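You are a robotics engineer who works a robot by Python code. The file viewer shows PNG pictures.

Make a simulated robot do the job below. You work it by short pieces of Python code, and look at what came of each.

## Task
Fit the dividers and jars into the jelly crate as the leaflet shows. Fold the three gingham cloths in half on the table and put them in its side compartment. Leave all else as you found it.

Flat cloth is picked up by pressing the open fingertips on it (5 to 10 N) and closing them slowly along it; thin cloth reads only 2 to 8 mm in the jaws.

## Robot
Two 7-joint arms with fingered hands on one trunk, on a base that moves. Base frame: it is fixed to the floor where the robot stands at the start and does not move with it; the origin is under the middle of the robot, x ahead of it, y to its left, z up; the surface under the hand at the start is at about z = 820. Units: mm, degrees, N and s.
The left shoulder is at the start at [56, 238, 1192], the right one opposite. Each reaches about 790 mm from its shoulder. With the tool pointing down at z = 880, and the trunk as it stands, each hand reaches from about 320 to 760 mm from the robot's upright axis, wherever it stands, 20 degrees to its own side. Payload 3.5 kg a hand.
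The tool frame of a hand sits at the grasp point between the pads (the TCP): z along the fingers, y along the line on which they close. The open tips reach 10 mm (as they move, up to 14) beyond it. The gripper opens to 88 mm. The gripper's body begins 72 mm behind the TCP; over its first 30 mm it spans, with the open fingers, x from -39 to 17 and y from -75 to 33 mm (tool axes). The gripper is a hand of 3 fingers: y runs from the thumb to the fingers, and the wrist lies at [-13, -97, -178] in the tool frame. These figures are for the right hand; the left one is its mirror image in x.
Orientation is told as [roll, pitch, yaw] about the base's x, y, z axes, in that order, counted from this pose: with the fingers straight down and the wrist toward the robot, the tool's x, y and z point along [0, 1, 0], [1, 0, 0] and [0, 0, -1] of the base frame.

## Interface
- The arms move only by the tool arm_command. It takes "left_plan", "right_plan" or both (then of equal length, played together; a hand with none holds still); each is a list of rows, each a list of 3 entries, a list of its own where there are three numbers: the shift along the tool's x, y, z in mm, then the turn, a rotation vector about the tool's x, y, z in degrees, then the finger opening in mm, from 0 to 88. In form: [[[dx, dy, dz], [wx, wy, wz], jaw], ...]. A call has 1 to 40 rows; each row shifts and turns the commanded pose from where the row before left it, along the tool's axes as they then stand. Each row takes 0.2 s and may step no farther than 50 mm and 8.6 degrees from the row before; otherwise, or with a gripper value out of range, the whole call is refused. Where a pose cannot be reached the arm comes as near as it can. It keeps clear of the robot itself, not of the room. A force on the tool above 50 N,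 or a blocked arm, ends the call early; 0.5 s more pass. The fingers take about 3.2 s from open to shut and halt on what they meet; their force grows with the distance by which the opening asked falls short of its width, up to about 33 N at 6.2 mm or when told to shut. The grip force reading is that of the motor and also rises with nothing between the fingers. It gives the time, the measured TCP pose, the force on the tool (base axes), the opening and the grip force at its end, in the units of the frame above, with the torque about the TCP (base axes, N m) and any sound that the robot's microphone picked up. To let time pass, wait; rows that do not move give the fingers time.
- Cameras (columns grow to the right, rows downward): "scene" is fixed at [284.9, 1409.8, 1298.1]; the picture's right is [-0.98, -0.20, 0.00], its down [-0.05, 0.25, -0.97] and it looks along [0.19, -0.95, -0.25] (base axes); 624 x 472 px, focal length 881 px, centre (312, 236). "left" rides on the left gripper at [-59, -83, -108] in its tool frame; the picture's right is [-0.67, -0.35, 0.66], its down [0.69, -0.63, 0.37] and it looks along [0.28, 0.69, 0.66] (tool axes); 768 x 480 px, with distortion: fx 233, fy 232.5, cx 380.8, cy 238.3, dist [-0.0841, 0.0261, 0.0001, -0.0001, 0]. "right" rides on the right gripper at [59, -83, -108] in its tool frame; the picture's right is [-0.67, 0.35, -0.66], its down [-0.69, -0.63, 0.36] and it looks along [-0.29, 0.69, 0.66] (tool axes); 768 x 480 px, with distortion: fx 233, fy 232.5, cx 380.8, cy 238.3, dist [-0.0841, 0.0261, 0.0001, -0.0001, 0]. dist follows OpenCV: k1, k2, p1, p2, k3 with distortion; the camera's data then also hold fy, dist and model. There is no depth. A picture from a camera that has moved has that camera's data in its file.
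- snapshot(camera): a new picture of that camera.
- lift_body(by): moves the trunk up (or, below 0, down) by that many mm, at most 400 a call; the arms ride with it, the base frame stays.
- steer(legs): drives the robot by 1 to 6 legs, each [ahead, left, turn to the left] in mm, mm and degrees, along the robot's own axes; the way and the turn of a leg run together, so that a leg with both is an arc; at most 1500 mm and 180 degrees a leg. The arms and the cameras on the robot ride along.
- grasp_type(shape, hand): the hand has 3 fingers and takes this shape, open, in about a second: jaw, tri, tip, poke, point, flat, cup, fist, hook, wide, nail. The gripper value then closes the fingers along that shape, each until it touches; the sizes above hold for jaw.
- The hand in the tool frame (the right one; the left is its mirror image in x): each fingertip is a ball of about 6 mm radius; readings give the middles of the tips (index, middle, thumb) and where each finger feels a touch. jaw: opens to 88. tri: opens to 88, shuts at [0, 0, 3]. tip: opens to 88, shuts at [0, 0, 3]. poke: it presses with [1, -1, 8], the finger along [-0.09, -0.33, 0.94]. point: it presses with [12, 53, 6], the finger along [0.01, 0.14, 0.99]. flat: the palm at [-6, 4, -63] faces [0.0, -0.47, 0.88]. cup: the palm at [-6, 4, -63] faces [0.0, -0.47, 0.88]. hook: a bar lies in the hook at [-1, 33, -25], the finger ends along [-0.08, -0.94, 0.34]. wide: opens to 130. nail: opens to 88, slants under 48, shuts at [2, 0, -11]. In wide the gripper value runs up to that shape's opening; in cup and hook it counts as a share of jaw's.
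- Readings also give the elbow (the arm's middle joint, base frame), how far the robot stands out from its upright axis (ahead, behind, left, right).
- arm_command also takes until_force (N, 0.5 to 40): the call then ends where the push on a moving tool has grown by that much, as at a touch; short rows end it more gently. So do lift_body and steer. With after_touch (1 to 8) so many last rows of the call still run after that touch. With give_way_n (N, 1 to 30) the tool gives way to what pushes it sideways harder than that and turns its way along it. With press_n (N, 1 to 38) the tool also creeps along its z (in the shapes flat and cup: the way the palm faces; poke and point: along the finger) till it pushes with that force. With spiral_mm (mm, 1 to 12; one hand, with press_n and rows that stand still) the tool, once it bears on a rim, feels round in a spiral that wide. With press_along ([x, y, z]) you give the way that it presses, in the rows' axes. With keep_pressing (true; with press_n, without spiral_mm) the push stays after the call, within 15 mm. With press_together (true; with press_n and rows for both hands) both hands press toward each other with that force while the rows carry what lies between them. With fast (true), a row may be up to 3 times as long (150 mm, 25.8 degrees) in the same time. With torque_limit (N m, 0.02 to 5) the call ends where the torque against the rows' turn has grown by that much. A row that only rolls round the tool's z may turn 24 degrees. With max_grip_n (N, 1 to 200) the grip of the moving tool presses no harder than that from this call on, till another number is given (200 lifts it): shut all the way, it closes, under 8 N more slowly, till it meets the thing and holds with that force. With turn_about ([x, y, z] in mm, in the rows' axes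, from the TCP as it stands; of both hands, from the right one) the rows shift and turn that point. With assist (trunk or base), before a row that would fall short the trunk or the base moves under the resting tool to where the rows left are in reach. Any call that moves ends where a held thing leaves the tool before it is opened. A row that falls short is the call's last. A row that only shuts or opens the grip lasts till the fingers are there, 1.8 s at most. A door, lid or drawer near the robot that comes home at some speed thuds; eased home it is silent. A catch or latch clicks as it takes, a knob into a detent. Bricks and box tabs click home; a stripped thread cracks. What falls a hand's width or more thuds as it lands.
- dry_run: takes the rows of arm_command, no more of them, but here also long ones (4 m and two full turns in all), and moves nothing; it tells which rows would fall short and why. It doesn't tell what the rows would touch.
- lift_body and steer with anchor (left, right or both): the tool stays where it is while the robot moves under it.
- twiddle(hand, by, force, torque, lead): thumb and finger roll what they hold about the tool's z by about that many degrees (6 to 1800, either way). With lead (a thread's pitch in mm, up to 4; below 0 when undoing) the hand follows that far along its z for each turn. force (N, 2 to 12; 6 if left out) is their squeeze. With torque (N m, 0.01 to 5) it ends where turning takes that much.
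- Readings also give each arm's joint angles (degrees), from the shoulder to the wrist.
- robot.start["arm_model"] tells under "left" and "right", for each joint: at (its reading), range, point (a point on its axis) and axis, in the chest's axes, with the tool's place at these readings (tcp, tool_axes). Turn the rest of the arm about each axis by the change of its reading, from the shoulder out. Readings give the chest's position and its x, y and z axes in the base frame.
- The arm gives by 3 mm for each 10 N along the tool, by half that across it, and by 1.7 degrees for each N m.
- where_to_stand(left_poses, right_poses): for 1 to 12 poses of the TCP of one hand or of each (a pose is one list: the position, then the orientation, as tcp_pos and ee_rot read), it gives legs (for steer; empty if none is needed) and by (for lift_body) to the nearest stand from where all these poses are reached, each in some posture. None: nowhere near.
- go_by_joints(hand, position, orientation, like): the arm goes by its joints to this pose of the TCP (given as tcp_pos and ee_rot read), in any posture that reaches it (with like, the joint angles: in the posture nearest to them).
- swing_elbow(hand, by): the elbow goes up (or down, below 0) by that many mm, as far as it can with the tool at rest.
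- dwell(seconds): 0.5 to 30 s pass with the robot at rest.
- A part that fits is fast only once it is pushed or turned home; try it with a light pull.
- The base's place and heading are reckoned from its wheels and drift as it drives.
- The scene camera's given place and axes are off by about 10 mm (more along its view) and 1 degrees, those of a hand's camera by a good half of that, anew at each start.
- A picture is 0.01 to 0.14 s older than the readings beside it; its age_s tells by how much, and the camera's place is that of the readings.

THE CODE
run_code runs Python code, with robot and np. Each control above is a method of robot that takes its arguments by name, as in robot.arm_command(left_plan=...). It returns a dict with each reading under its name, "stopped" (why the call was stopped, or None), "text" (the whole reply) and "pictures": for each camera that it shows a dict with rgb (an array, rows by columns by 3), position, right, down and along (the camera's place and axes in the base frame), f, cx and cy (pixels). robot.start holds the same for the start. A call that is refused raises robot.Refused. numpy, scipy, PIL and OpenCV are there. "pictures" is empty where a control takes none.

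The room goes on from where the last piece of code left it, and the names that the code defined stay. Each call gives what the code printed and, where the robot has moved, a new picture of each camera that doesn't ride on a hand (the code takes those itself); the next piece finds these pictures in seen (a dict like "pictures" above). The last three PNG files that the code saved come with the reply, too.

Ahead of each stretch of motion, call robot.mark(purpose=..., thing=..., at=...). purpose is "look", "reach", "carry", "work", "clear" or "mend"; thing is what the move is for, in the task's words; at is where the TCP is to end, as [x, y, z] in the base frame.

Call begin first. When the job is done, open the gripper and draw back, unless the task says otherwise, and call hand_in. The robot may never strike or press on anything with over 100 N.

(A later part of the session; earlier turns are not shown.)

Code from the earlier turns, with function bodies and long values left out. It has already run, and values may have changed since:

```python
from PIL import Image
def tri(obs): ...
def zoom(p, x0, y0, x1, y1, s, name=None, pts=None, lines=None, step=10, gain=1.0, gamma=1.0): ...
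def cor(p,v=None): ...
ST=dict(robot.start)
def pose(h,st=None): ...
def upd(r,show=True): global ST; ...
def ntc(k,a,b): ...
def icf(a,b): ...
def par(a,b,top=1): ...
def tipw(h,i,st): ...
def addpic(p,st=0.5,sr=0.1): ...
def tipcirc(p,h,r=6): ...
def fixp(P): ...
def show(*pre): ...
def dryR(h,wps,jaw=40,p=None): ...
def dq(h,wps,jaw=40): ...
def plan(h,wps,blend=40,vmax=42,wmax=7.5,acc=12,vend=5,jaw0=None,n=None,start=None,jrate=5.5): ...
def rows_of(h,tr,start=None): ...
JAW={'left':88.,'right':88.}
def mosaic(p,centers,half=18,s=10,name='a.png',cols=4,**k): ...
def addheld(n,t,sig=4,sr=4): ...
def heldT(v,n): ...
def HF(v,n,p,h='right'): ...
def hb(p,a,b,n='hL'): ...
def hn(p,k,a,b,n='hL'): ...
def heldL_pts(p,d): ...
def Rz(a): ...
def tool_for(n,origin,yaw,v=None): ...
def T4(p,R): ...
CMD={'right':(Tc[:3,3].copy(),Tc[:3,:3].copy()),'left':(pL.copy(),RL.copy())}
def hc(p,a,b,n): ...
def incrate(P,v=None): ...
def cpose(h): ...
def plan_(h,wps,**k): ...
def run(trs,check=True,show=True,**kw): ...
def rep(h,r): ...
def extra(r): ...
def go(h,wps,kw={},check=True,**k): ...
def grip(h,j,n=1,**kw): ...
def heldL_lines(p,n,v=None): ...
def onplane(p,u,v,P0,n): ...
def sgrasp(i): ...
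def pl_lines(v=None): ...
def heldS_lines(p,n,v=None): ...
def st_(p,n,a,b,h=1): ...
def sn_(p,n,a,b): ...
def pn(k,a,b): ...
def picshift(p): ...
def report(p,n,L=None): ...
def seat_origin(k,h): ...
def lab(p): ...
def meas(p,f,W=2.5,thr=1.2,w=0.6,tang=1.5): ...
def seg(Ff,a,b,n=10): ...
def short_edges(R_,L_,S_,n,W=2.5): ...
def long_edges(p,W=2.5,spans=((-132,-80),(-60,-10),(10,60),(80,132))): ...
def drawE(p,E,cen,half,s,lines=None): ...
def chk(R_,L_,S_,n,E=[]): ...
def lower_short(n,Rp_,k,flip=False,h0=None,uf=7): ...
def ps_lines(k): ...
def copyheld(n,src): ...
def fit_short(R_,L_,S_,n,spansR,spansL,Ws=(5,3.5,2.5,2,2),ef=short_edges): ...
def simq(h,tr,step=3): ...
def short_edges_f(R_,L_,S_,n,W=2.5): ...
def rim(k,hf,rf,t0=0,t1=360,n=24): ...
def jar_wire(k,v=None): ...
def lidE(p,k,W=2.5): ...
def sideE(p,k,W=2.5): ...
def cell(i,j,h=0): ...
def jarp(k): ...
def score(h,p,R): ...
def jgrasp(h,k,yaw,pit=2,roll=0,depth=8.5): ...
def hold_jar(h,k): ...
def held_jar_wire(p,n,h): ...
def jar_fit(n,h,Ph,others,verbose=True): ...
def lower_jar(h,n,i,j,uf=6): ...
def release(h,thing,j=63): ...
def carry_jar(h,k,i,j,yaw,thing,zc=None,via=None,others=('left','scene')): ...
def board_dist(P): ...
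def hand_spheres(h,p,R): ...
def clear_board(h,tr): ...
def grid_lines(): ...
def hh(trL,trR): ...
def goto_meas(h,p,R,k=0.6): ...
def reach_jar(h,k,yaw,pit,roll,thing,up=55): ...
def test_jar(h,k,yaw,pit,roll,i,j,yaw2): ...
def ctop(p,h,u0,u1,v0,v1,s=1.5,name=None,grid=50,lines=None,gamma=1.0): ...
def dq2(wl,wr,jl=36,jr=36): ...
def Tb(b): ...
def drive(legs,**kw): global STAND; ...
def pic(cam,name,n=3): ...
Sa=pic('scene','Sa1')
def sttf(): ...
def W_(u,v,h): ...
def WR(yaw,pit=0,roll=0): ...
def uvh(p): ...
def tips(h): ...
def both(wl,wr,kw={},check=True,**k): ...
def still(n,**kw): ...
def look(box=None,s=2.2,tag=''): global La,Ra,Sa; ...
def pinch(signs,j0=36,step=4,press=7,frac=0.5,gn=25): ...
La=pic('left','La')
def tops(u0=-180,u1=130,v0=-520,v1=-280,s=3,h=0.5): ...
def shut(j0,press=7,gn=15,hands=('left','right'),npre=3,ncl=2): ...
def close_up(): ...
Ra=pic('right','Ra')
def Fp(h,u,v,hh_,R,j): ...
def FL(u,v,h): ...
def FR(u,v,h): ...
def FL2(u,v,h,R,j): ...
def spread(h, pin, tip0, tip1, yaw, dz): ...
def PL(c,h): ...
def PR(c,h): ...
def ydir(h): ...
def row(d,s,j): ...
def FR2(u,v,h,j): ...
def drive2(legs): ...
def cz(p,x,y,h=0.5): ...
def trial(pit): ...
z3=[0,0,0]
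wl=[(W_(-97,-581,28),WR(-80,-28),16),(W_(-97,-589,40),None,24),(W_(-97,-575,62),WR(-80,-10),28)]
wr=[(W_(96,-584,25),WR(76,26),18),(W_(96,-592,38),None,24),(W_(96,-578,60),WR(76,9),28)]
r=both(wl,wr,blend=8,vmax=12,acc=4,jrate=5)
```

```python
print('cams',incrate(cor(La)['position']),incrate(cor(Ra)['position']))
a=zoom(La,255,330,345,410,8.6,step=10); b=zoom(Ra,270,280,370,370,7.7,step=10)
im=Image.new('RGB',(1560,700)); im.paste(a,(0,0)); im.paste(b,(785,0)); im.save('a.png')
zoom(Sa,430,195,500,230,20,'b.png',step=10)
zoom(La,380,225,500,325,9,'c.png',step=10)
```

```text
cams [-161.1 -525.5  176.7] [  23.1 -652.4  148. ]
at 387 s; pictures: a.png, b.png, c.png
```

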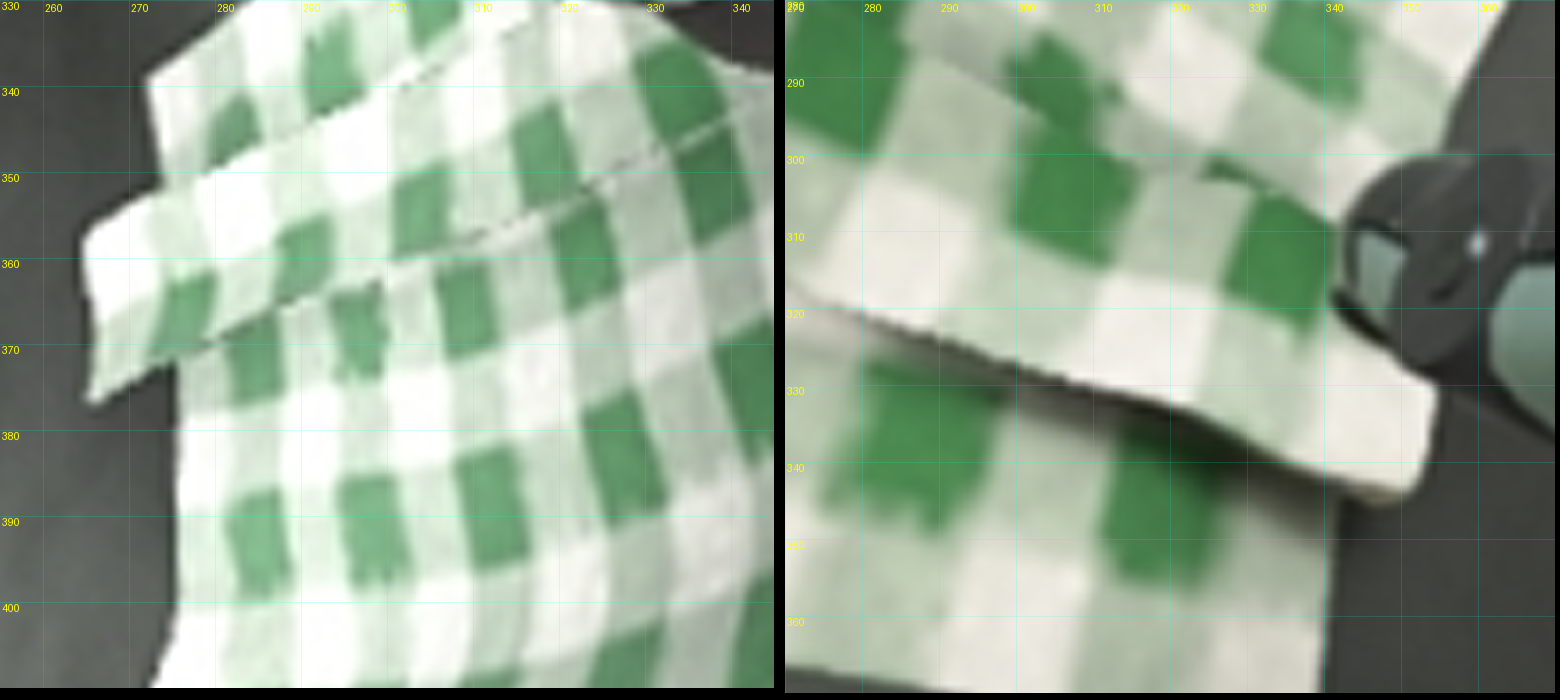

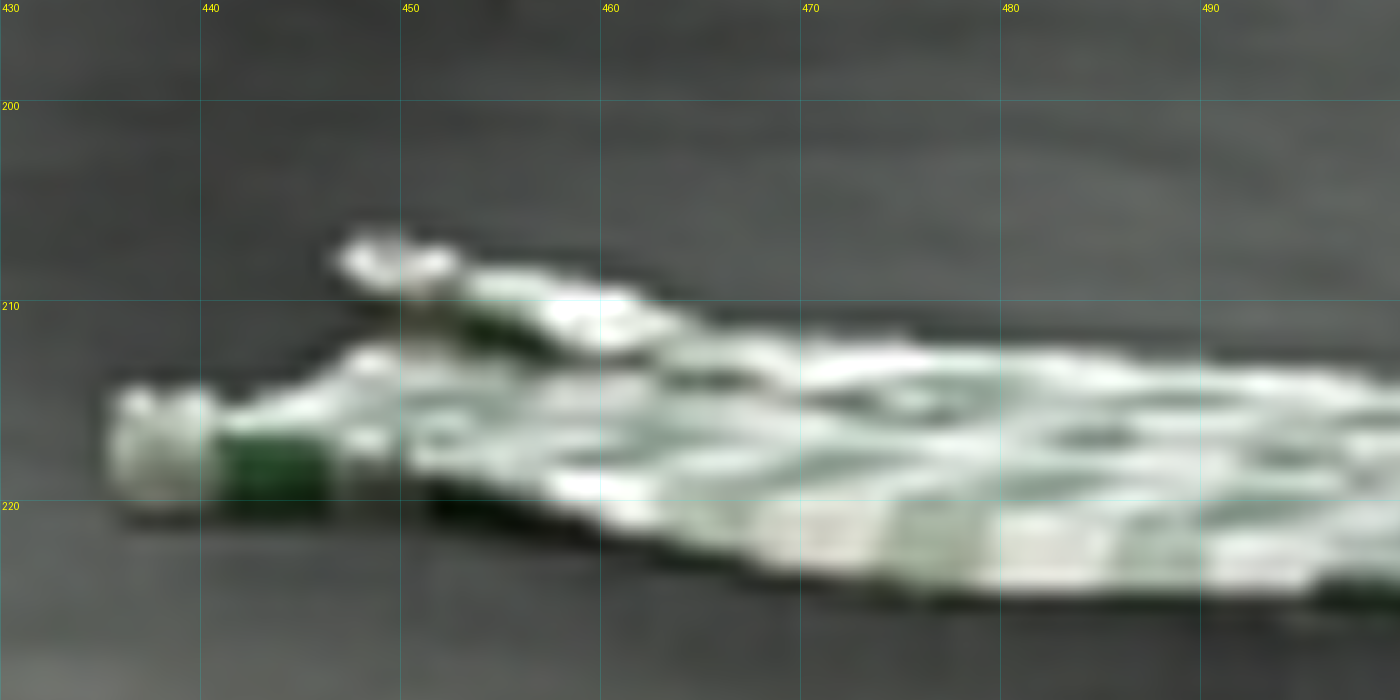

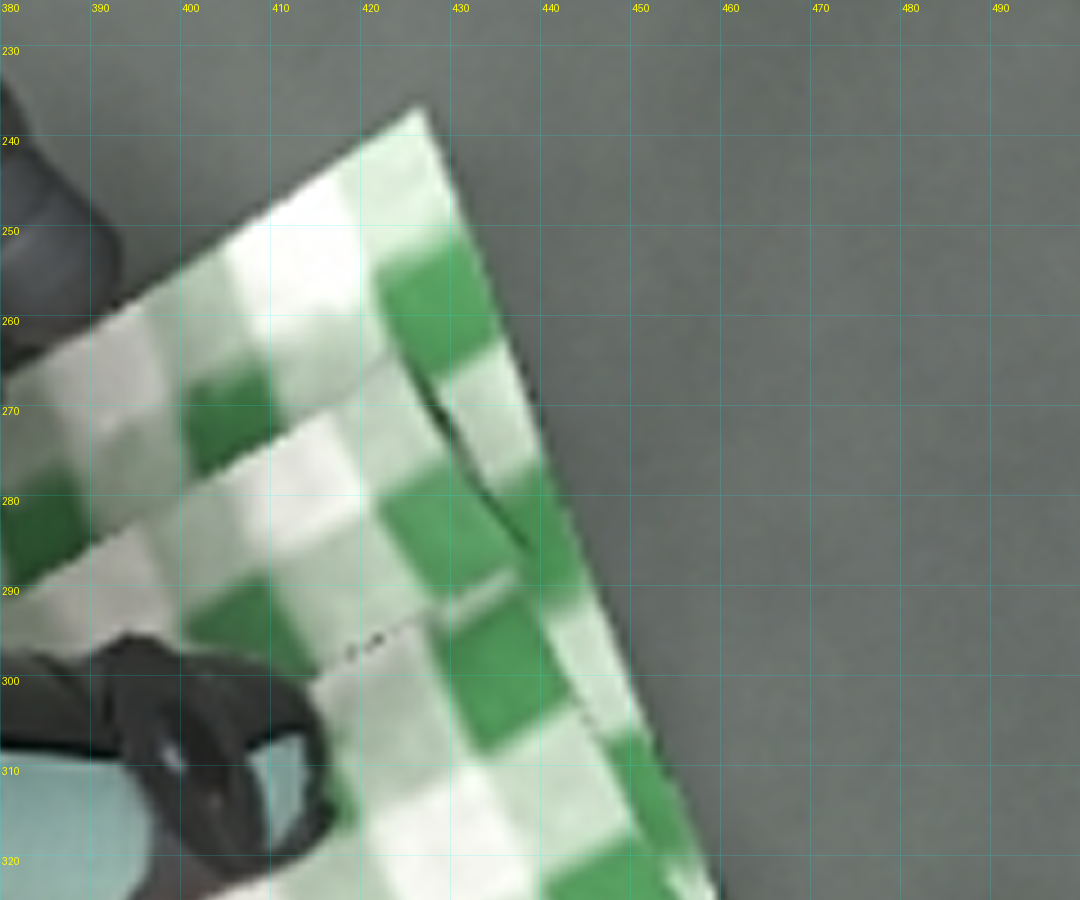

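```python
cl,cr,cs=cor(La),cor(Ra),cor(Sa)
def T(obs):
    X,e=tri(obs); return incrate(X).round(1),np.round(e,1)
print('corner',T([(cl,265.3,377.3),(cs,447,208.5)]))
print('fold corner',T([(cl,264.5,357.5),(cr,352,343)]))
print('sq1 near-edge',T([(cl,278.5,369),(cr,331,304.5)]))
print('sq2 far-edge',T([(cl,286,365.5),(cr,316,302.5)]))
print('sq2 near-edge',T([(cl,293,362.5),(cr,302.5,295.5)]))
print('sq1 inner far',T([(cl,274.5,363.5),(cr,337.5,323.5)]), T([(cl,280,361.5),(cr,326.5,317.5)]))
print('lower corner',T([(cl,272,339),(cr,338.5,379)]))
print('near hem corner',[cz(La,437,288,h).round(1) for h in (4,7,10)])
```

```text
corner (array([ 122.1, -570.6,   14.6]), array([0.7, 0.7]))
fold corner (array([ 123.4, -592.9,   13. ]), array([0.3, 0.3]))
sq1 near-edge (array([ 100.2, -572.7,   11.8]), array([0.2, 0.2]))
sq2 far-edge (array([  90.9, -573.5,    7.6]), array([0.3, 0.3]))
sq2 near-edge (array([  79.9, -572.9,    6.3]), array([0.1, 0.1]))
sq1 inner far (array([ 111.2, -581.8,    8.6]), array([0.2, 0.2])) (array([ 101.6, -580.8,    7.6]), array([0., 0.]))
lower corner (array([ 125.8, -614.6,   -0.5]), array([0.4, 0.4]))
near hem corner [array([-104.7, -569.8,    4. ]), array([-105.7, -569.1,    7. ]), array([-106.7, -568.3,   10. ])]
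at 387 s; pictures: none, as the robot has not moved
```

```python
RLp=WR(-80,-1); RRs=WR(78,-8); JS=50
for up in (40,20,0,-20):
    pl=Fp('left',up,-517,8,RLp,28)
    out=[]
    for F in [(112,-556,9.5),(112,-602,10),(70,-575,10),(70,-602,10),(20,-575,10),(20,-600,10)]:
        out.append(round(hh([(pl,RLp,28)],[(Fp('right',*F,RRs,JS),RRs,JS)]),0))
    print(up,out)
```

```text
40 [np.float64(28.0), np.float64(44.0), np.float64(-6.0), np.float64(15.0), np.float64(-13.0), np.float64(9.0)]
20 [np.float64(48.0), np.float64(61.0), np.float64(11.0), np.float64(27.0), np.float64(-20.0), np.float64(5.0)]
0 [np.float64(68.0), np.float64(79.0), np.float64(30.0), np.float64(42.0), np.float64(-13.0), np.float64(9.0)]
-20 [np.float64(87.0), np.float64(97.0), np.float64(49.0), np.float64(59.0), np.float64(2.0), np.float64(19.0)]
at 387 s; pictures: none, as the robot has not moved
```

```python
robot.mark(purpose='mend',thing='green gingham cloth',at=[float(x) for x in Fp('right',112,-604,10,RRs,JS)])
wl=[(Fp('left',-5,-522,45,RLp,28),None,28),(Fp('left',10,-518,13,RLp,28),RLp,28)]
wr=[(Fp('right',112,-555,40,RRs,JS),RRs,JS),(Fp('right',112,-555,13,RRs,JS),RRs,JS)]
r=both(wl,wr,blend=20,vmax=22,acc=6)
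print(tips('left'),tips('right'))
r=upd(robot.arm_command(left_plan=[[z3,z3,28]]*5,press_n=4,keep_pressing=True),False); CMD['left']=pose('left'); rep('left',r); extra(r)
print(tips('left'))
look(); tops(-150,150,-690,-390,2.5,h=3)
```

```text
t 389.5 stopped: None 9 rows
  left [274.5, -434.4, 836.0] [0.0, 1.3, -90.4] F [-1.1, 0.6, 1.7] M [0.0, -0.09, 0.06] gap 25.4 gf 0.0 q [ 71.  37. -84.  92.  92. -44.  -1.] elb [221.0, -77.0, 1112.0]
    err [-0.5  0.4 -2.1] [ 0.3 -0.  -0.2]
  right [358.1, -535.6, 842.4] [-0.1, 7.7, 67.8] F [2.6, -1.2, 0.3] M [0.12, 0.32, 0.26] gap 49.8 gf 0.1 q [ 62.  35. -59.  69. 105. -71. -22.] elb [86.0, -736.0, 1078.0]
    err [0.8 1.4 0.4] [ 0.2 -0.2  0.1]
  uvh [   3.8 -498.1   14.9] [ 104.1 -582.8   21.3]
[[   2.  -518.6   11.7]
 [  16.1 -516.    10.4]
 [  -0.1 -477.8   11.3]] [[ 105.7 -551.2   13.9]
 [ 119.4 -554.5   14.1]
 [  98.4 -613.    22.6]]
  left [274.8, -434.4, 831.6] [0.0, 1.3, -90.5] F [-0.4, 0.5, -0.2] M [-0.21, -0.06, 0.27] gap 25.4 gf 0.1 q [ 71.  37. -84.  92.  92. -43.  -2.] elb [220.0, -77.0, 1109.1]
[[   2.3 -518.6    7.3]
 [  16.3 -515.9    6. ]
 [   0.2 -477.7    6.9]]
at 391 s; pictures: scene, a.png, b.png, c.png
```

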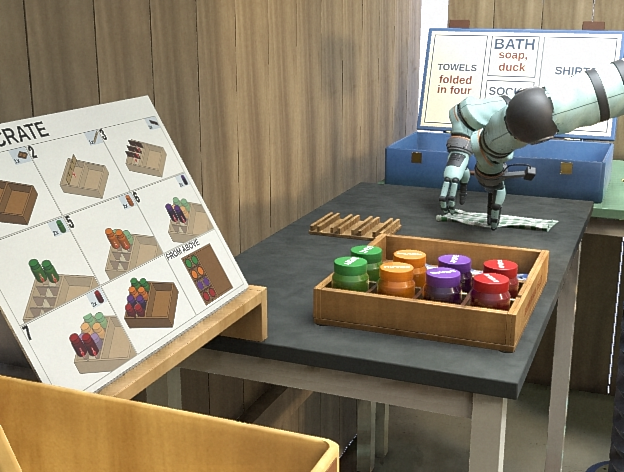

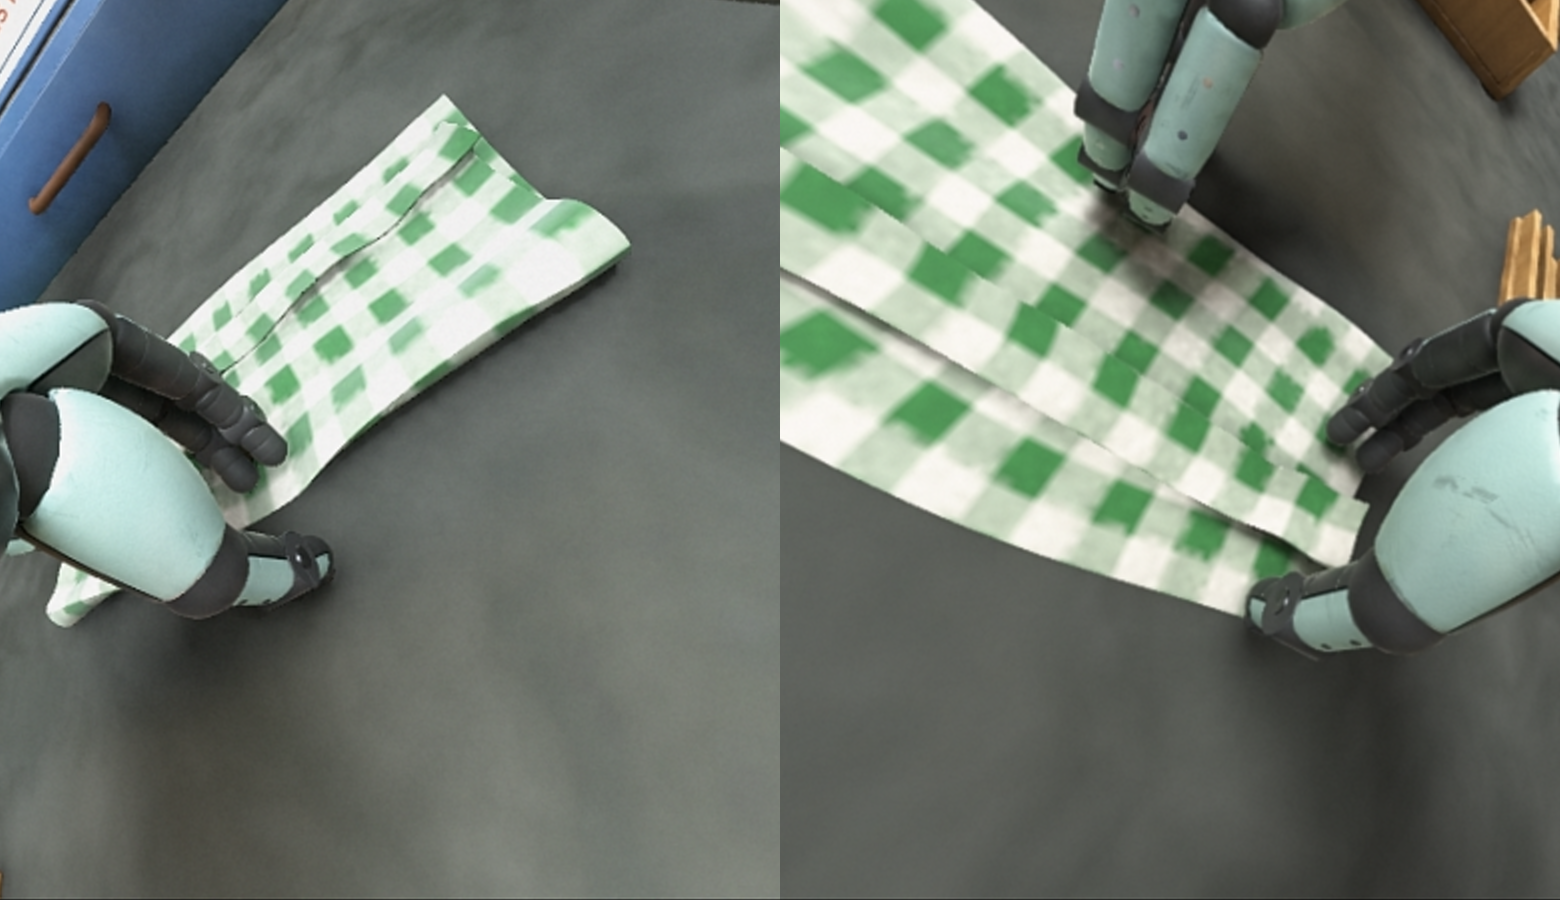

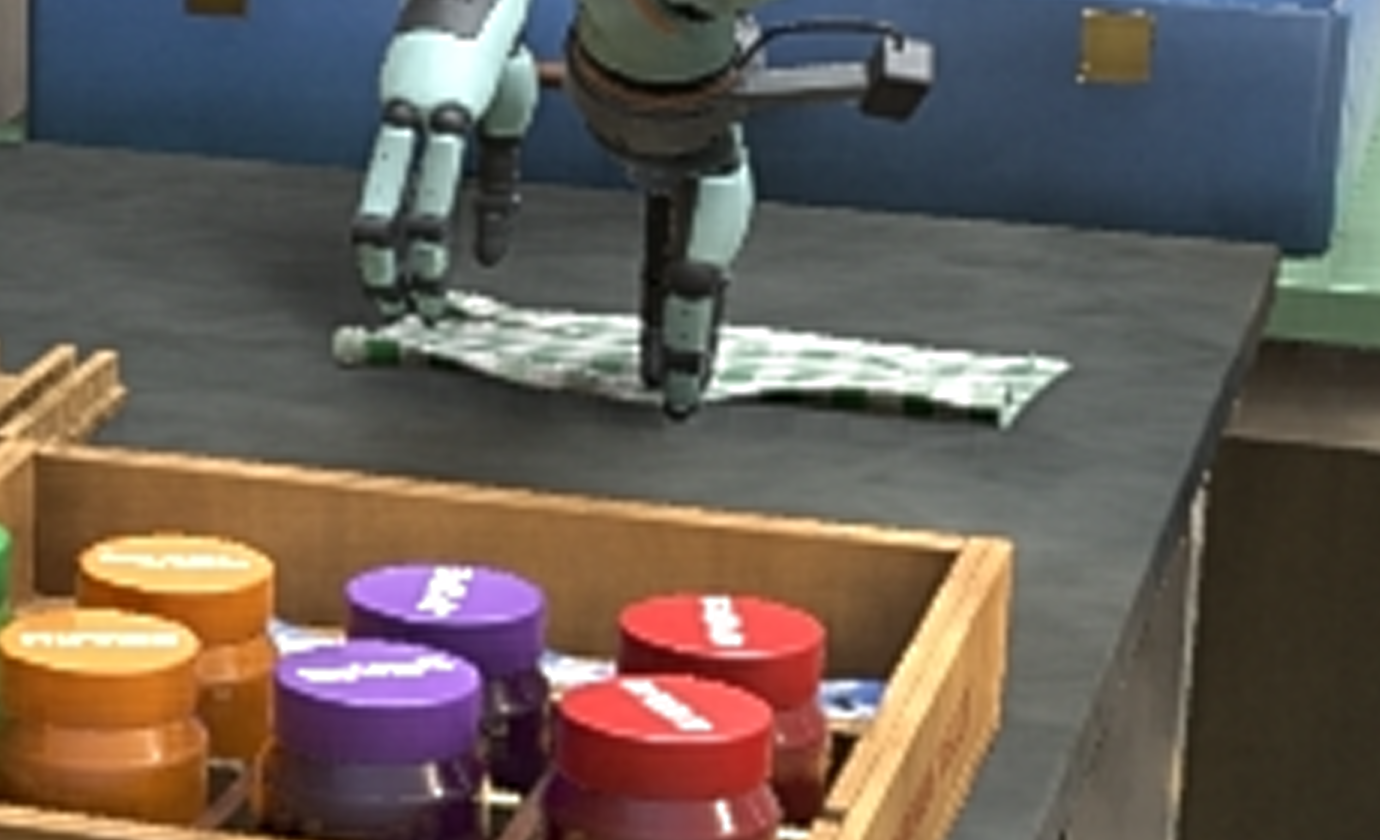

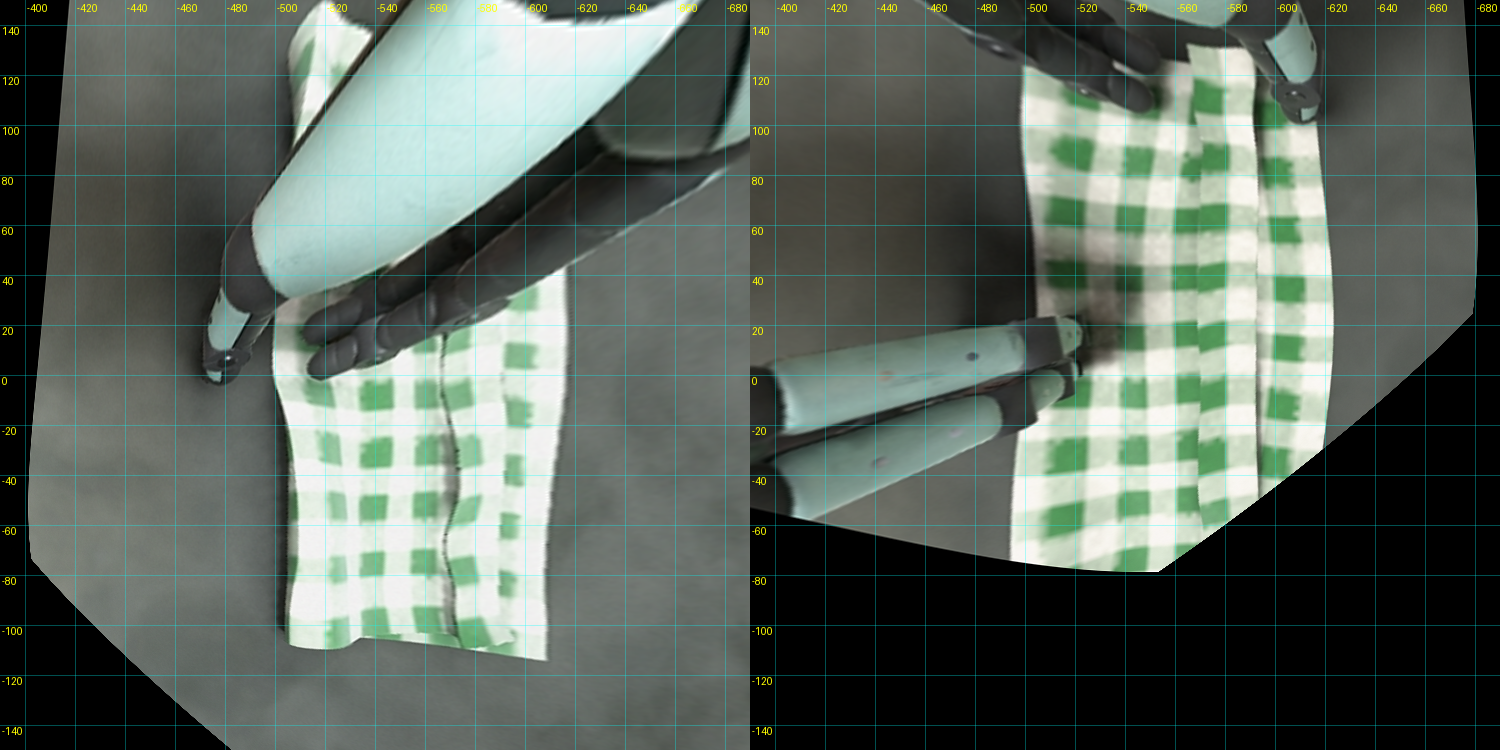

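```python
w=[(Fp('right',111,-560,8.2,RRs,JS),RRs,JS),(Fp('right',111,-578,8.5,RRs,JS),RRs,JS),(Fp('right',110,-595,10,RRs,JS),RRs,JS),(Fp('right',109,-607,9.5,RRs,JS),RRs,JS)]
r=go('right',w,blend=3,vmax=7,acc=3)
print(tips('right'),tips('left'),r['left_ft_force'])
look(); tops(-150,150,-690,-390,2.5,h=3)
```

```text
t 393.2 stopped: None 8 rows
  right [346.0, -586.5, 838.5] [-0.1, 7.7, 67.8] F [2.6, -0.8, -2.2] M [0.22, 0.44, 0.09] gap 49.8 gf 0.0 q [ 59.  40. -56.  71. 108. -72. -27.] elb [65.0, -765.0, 1076.0]
    err [ 0.8  1.2 -0. ] [ 0.2 -0.2  0.1]
[[ 102.8 -603.4   10. ]
 [ 116.5 -606.7   10.2]
 [  95.5 -665.2   18.7]] [[   3.5 -519.     5.1]
 [  17.3 -516.4    6.5]
 [   0.6 -478.2    6. ]] [-0.2, 1.0, 5.4]
at 394 s; pictures: scene, a.png, b.png, c.png
```

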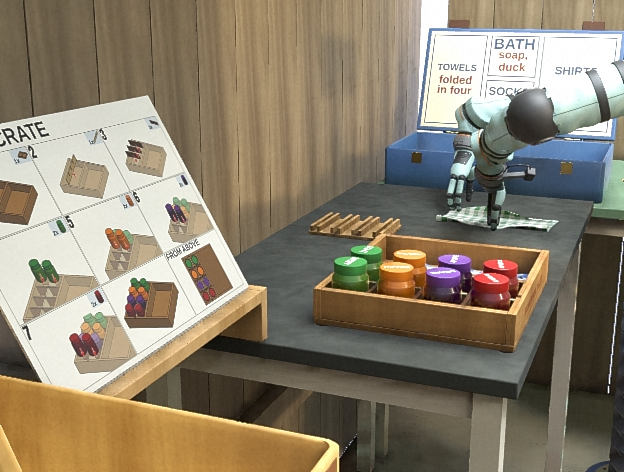

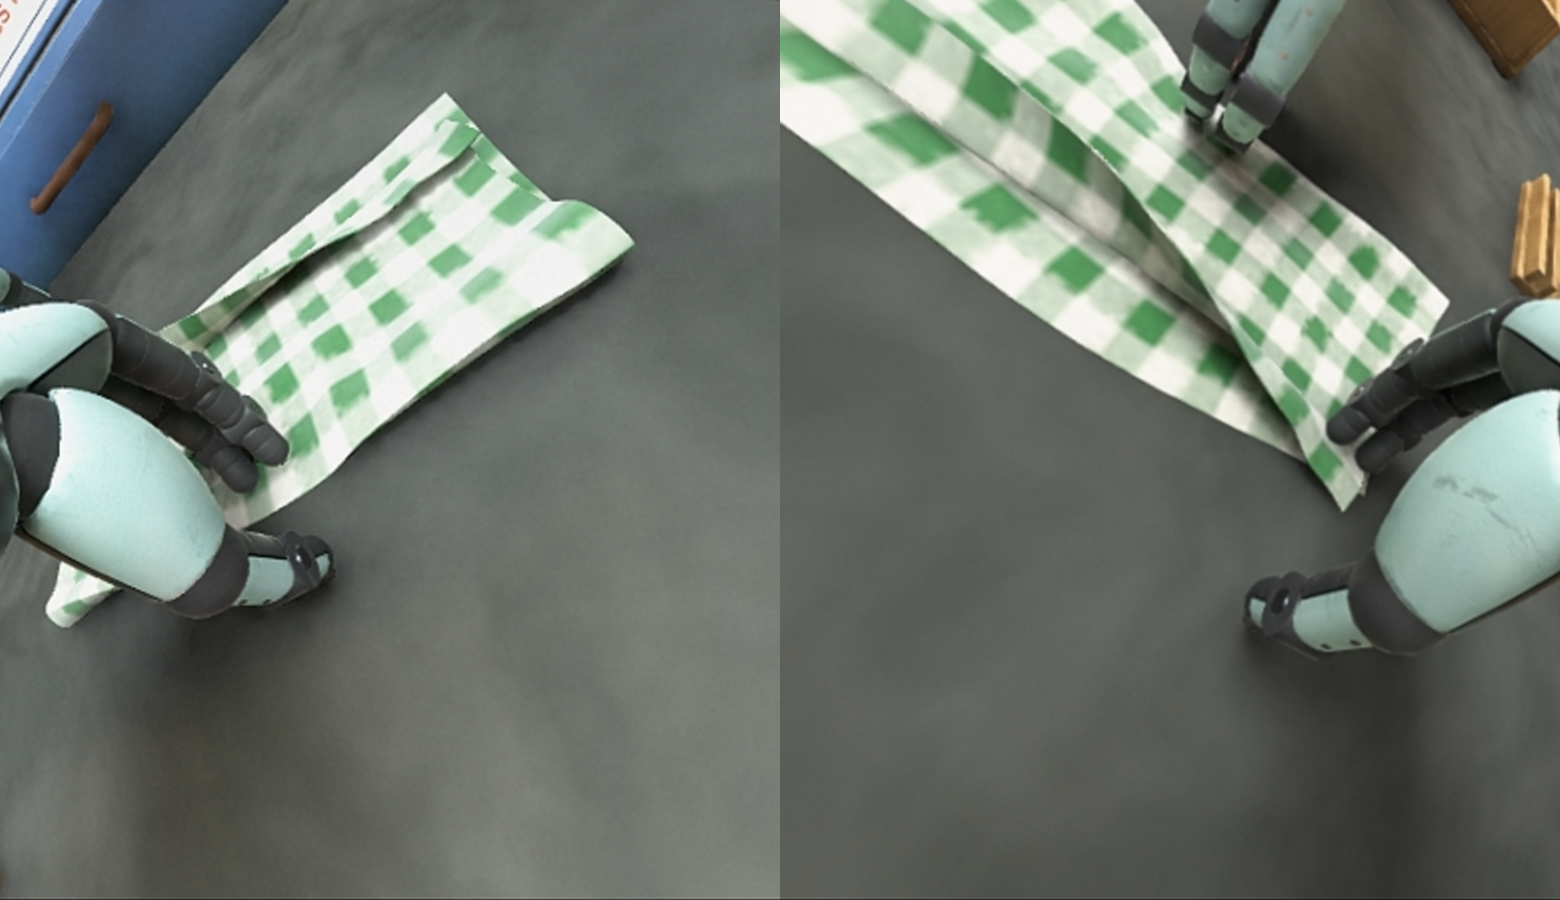

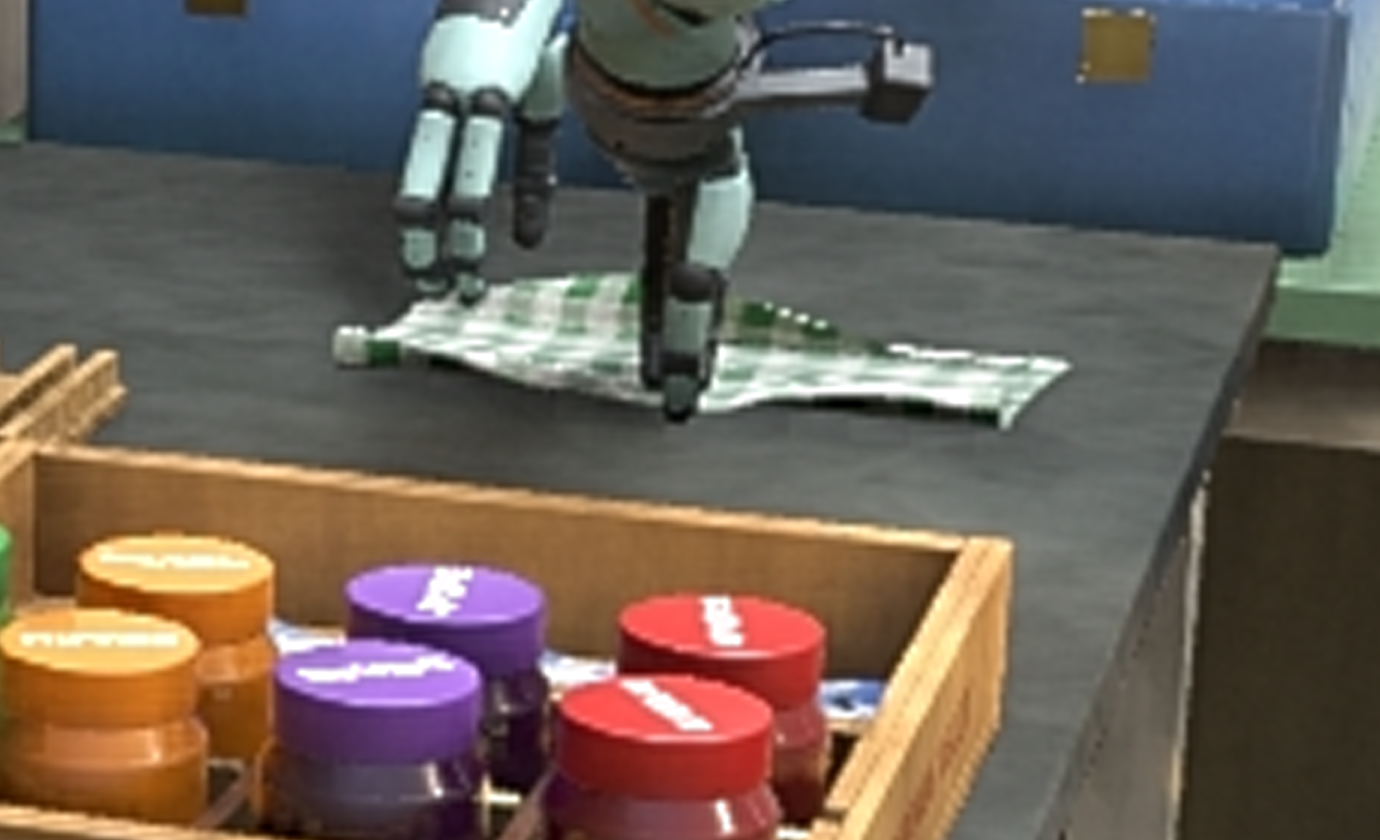

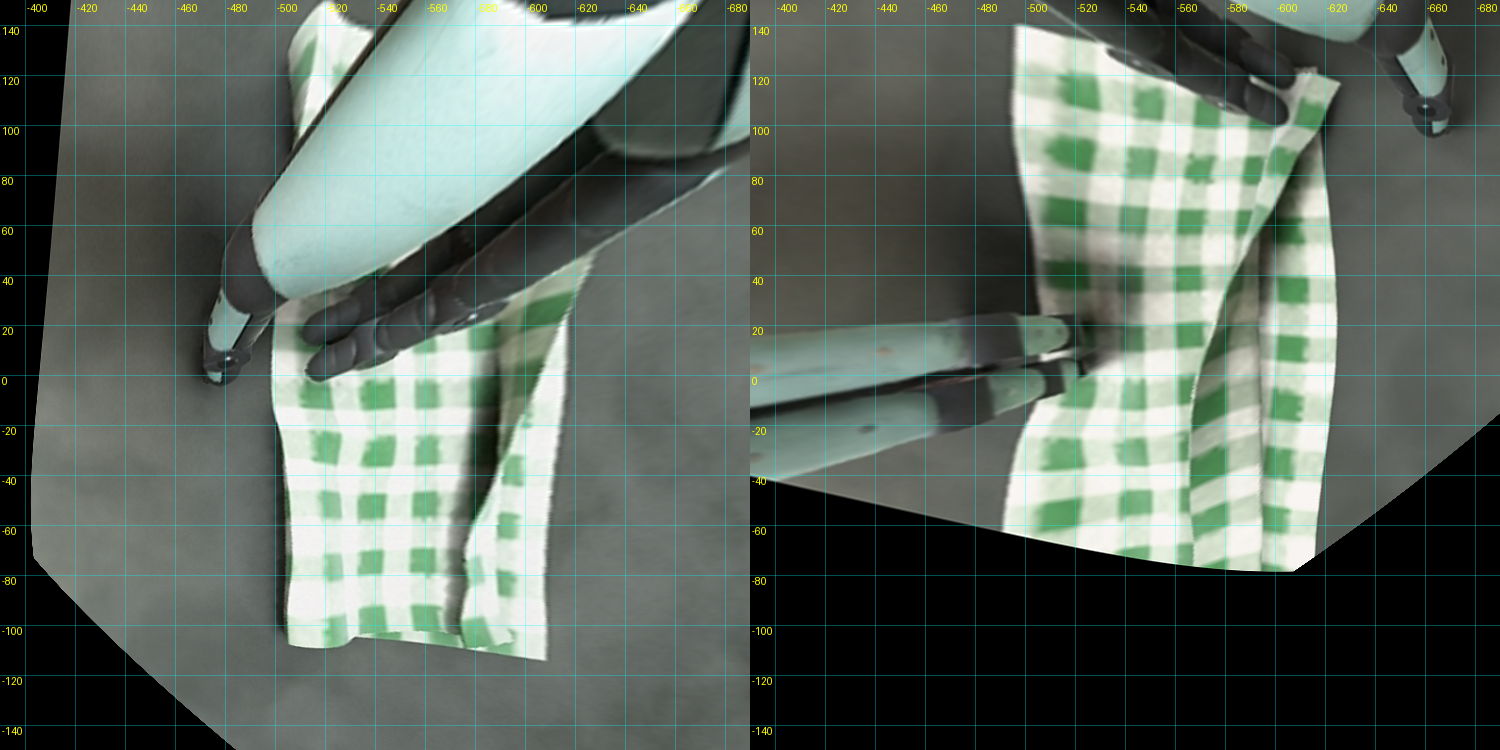

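```python
RR2=WR(78,-3)
w=[(Fp('right',70,-604,9.5,RR2,JS),RR2,JS),(Fp('right',-20,-604,10,RR2,JS),RR2,JS),(Fp('right',-92,-602,10.5,RR2,JS),RR2,JS)]
tr=plan_('right',w,blend=20,vmax=13,acc=4)
print(hh([(*pose('left'),28)]*len(tr),tr))
robot.mark(purpose='mend',thing='green gingham cloth',at=[float(x) for x in w[-1][0]])
r=run({'right':tr})
print(tips('right'),tips('left'),r['left_ft_force'])
look(); tops(-150,150,-690,-390,2.5,h=3)
```

```text
11.83788990504025
t 397.4 stopped: None 17 rows
  right [148.5, -546.3, 837.2] [0.0, 2.7, 67.7] F [2.1, -1.2, 0.6] M [0.2, 0.29, 0.19] gap 49.8 gf 0.0 q [ 37.  61. -57. 123.  83. -59.  -1.] elb [-59.0, -848.0, 1067.0]
    err [0.5 1.2 0.4] [ 0.3 -0.1 -0.1]
[[ -98.5 -598.4   11.5]
 [ -84.8 -601.8   11.6]
 [-106.  -660.7   14.7]] [[   2.9 -519.6    5.7]
 [  17.3 -516.8    6.1]
 [   0.7 -478.6    5.6]] [-0.8, -0.7, 3.3]
at 397 s; pictures: scene, a.png, b.png, c.png
```

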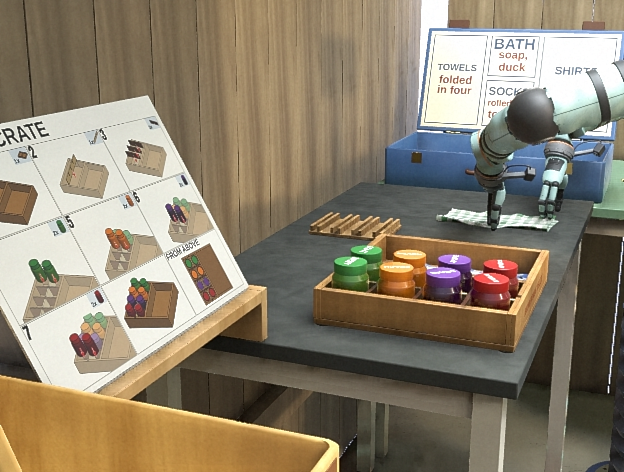

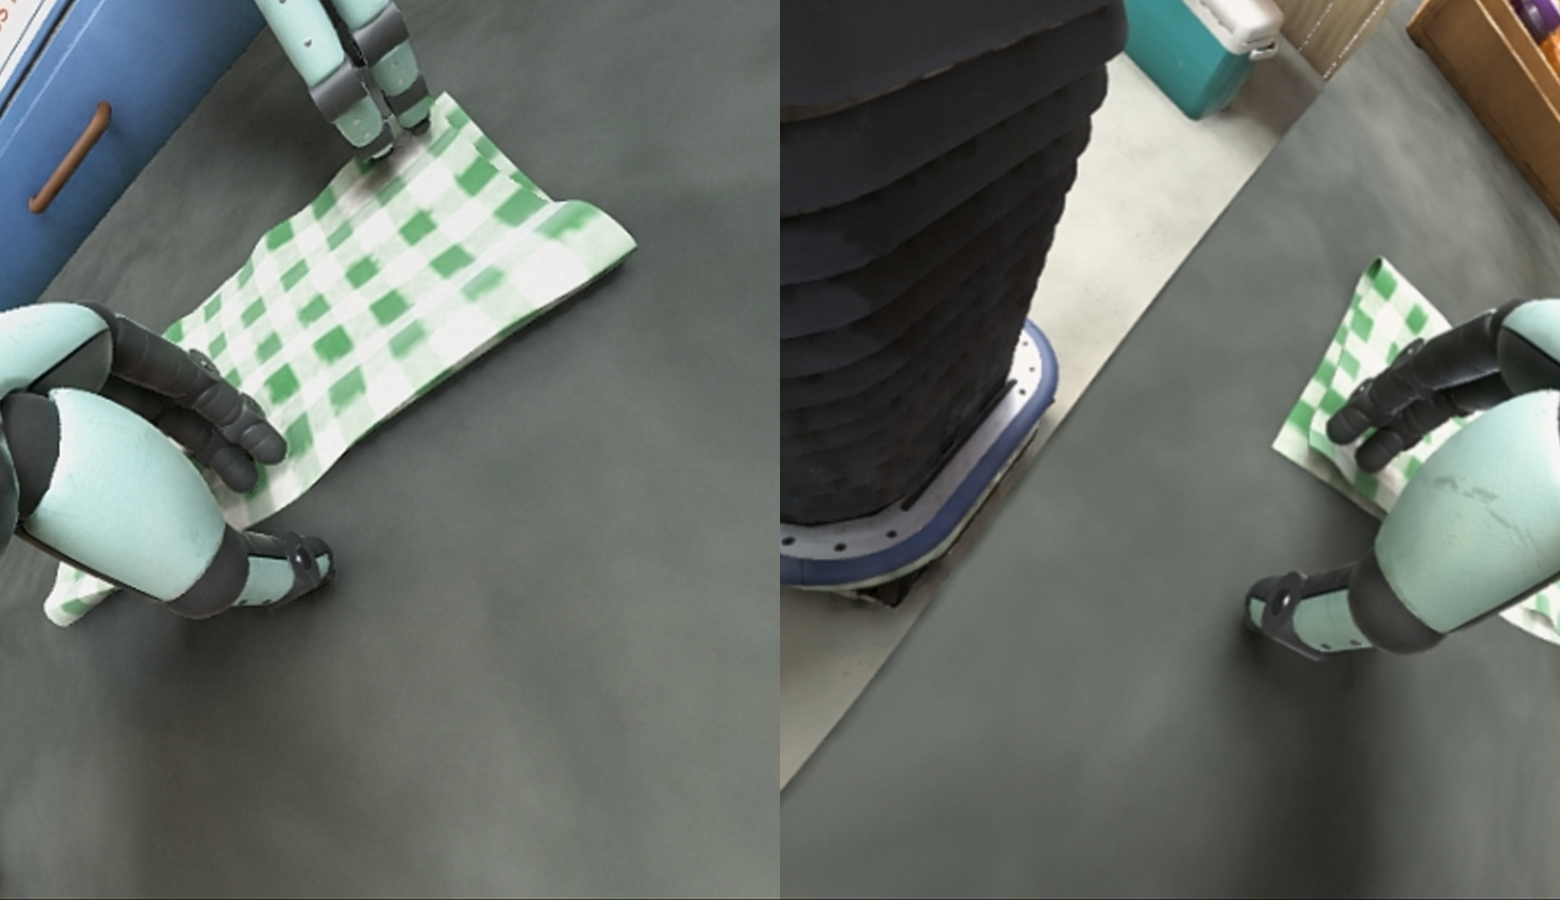

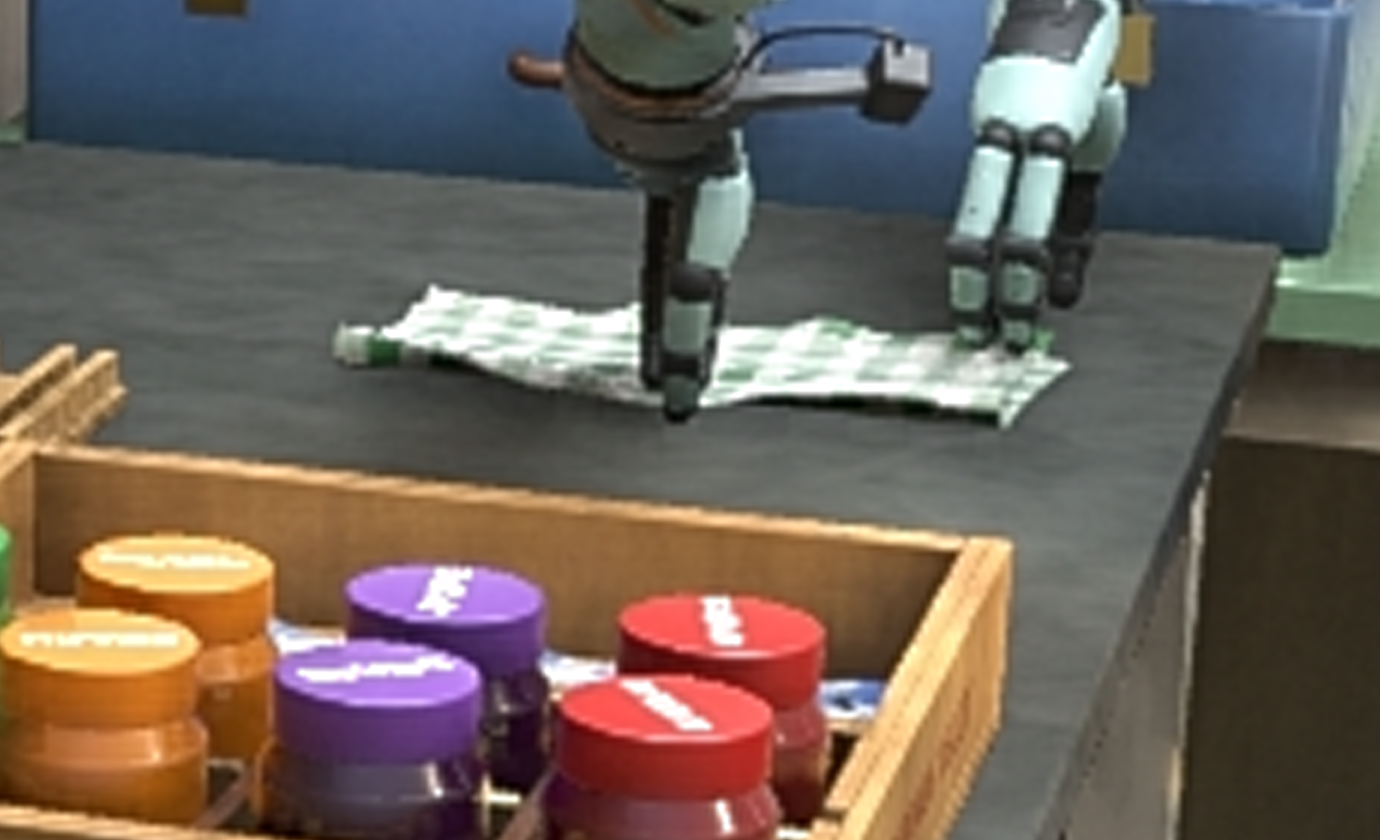

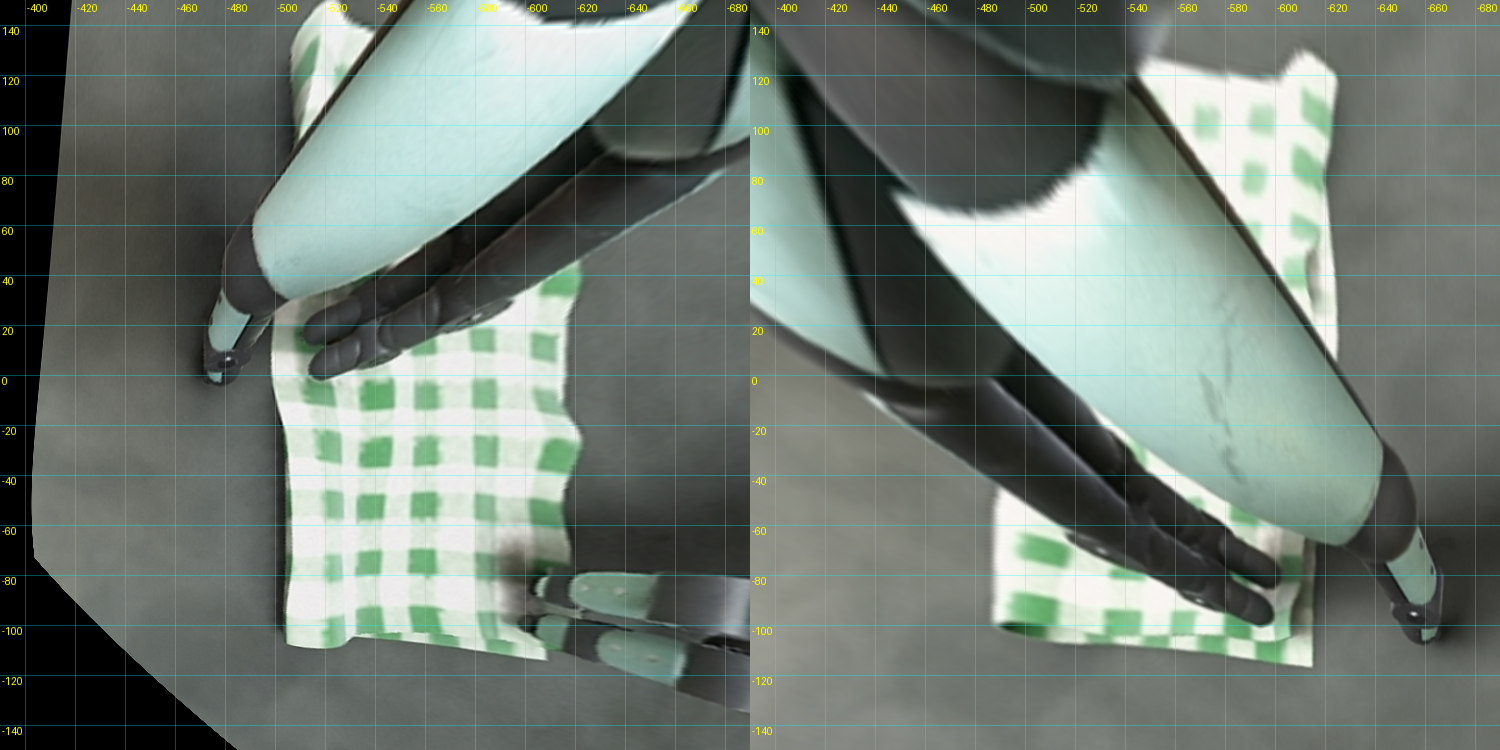

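```python
RL=WR(-80,2); RR=WR(77,-0.5)
ul=uvh(CMD['left'][0]); ur=uvh(CMD['right'][0]); print(ul,ur)
wr0=[(W_(ur[0]+1,ur[1]-14,ur[2]),RR2,JS)]
wl=[(W_(ul[0],ul[1]+2,38),None,28),(W_(-45,-478,48),None,28),(W_(-84,-509,33),RL,28)]
wr=wr0+[(W_(-90,-648,48),None,None),(W_(20,-622,55),None,None),(W_(112,-515,35),RR,28)]
b=plan_('right',wr,blend=[6,25,60],vmax=34,acc=8)
a=plan_('left',wl,blend=[15,30],vmax=34,acc=8,n=len(b)-3); a=[(*CMD['left'],28)]*2+a+[a[-1]]
print(len(b),hh(a,b))
assert hh(a,b)>20
robot.mark(purpose='reach',thing='green gingham cloth',at=[float(x) for x in W_(112,-515,11)])
r=run({'left':a,'right':b})
print(tips('left'),tips('right'))
look(); tops(-150,150,-690,-390,2.5,h=5)
```

```text
[   4.1 -498.    10.5] [-100.5 -631.9   15.7]
12 15.919249419416857
Traceback (most recent call last):
  File "code170", line 9, in <module>
    assert hh(a,b)>20
           ^^^^^^^^^^
AssertionError
at 397 s; pictures: none, as the robot has not moved
```

```python
wl=[(W_(ul[0],ul[1]+4,38),None,28),(W_(-45,-472,48),None,28),(W_(-84,-509,33),RL,28)]
wr=wr0+[(W_(-90,-652,48),None,None),(W_(45,-635,55),None,None),(W_(112,-515,35),RR,28)]
b=plan_('right',wr,blend=[6,25,60],vmax=34,acc=8)
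a=plan_('left',wl,blend=[15,30],vmax=34,acc=8,n=len(b)-1); a=[(*CMD['left'],28)]+a
print(len(b),hh(a,b))
assert hh(a,b)>25
robot.mark(purpose='reach',thing='green gingham cloth',at=[float(x) for x in W_(112,-515,11)])
r=run({'left':a,'right':b})
print(tips('left'),tips('right'))
look(); tops(-150,150,-690,-390,2.5,h=5)
```

```text
12 33.152257783085105
t 400.7 stopped: None 12 rows
  left [186.2, -429.5, 851.4] [0.3, -2.1, -90.1] F [2.1, 0.1, 2.6] M [0.14, 0.24, -0.03] gap 26.0 gf 0.0 q [ 66.  41. -82. 114.  68. -47.  25.] elb [208.0, -47.0, 1095.0]
    err [ 0.2 -0.1 -2.8] [-0.1 -0.3  0.1]
  right [378.4, -468.7, 856.5] [0.0, 0.5, 66.7] F [2.1, -0.5, -0.8] M [-0.07, 0.29, 0.19] gap 28.3 gf 0.1 q [ 64.  28. -57.  65. 103. -65. -22.] elb [101.0, -702.0, 1072.0]
    err [0.6 1.5 0.3] [-0.   0.  -0.1]
[[ -85.5 -529.5   26.5]
 [ -71.1 -526.9   28.3]
 [ -87.9 -488.9   25.5]] [[ 112.  -492.2   31.8]
 [ 125.3 -495.7   31.7]
 [ 107.6 -534.    33.6]]
at 401 s; pictures: scene, a.png, b.png, c.png
```

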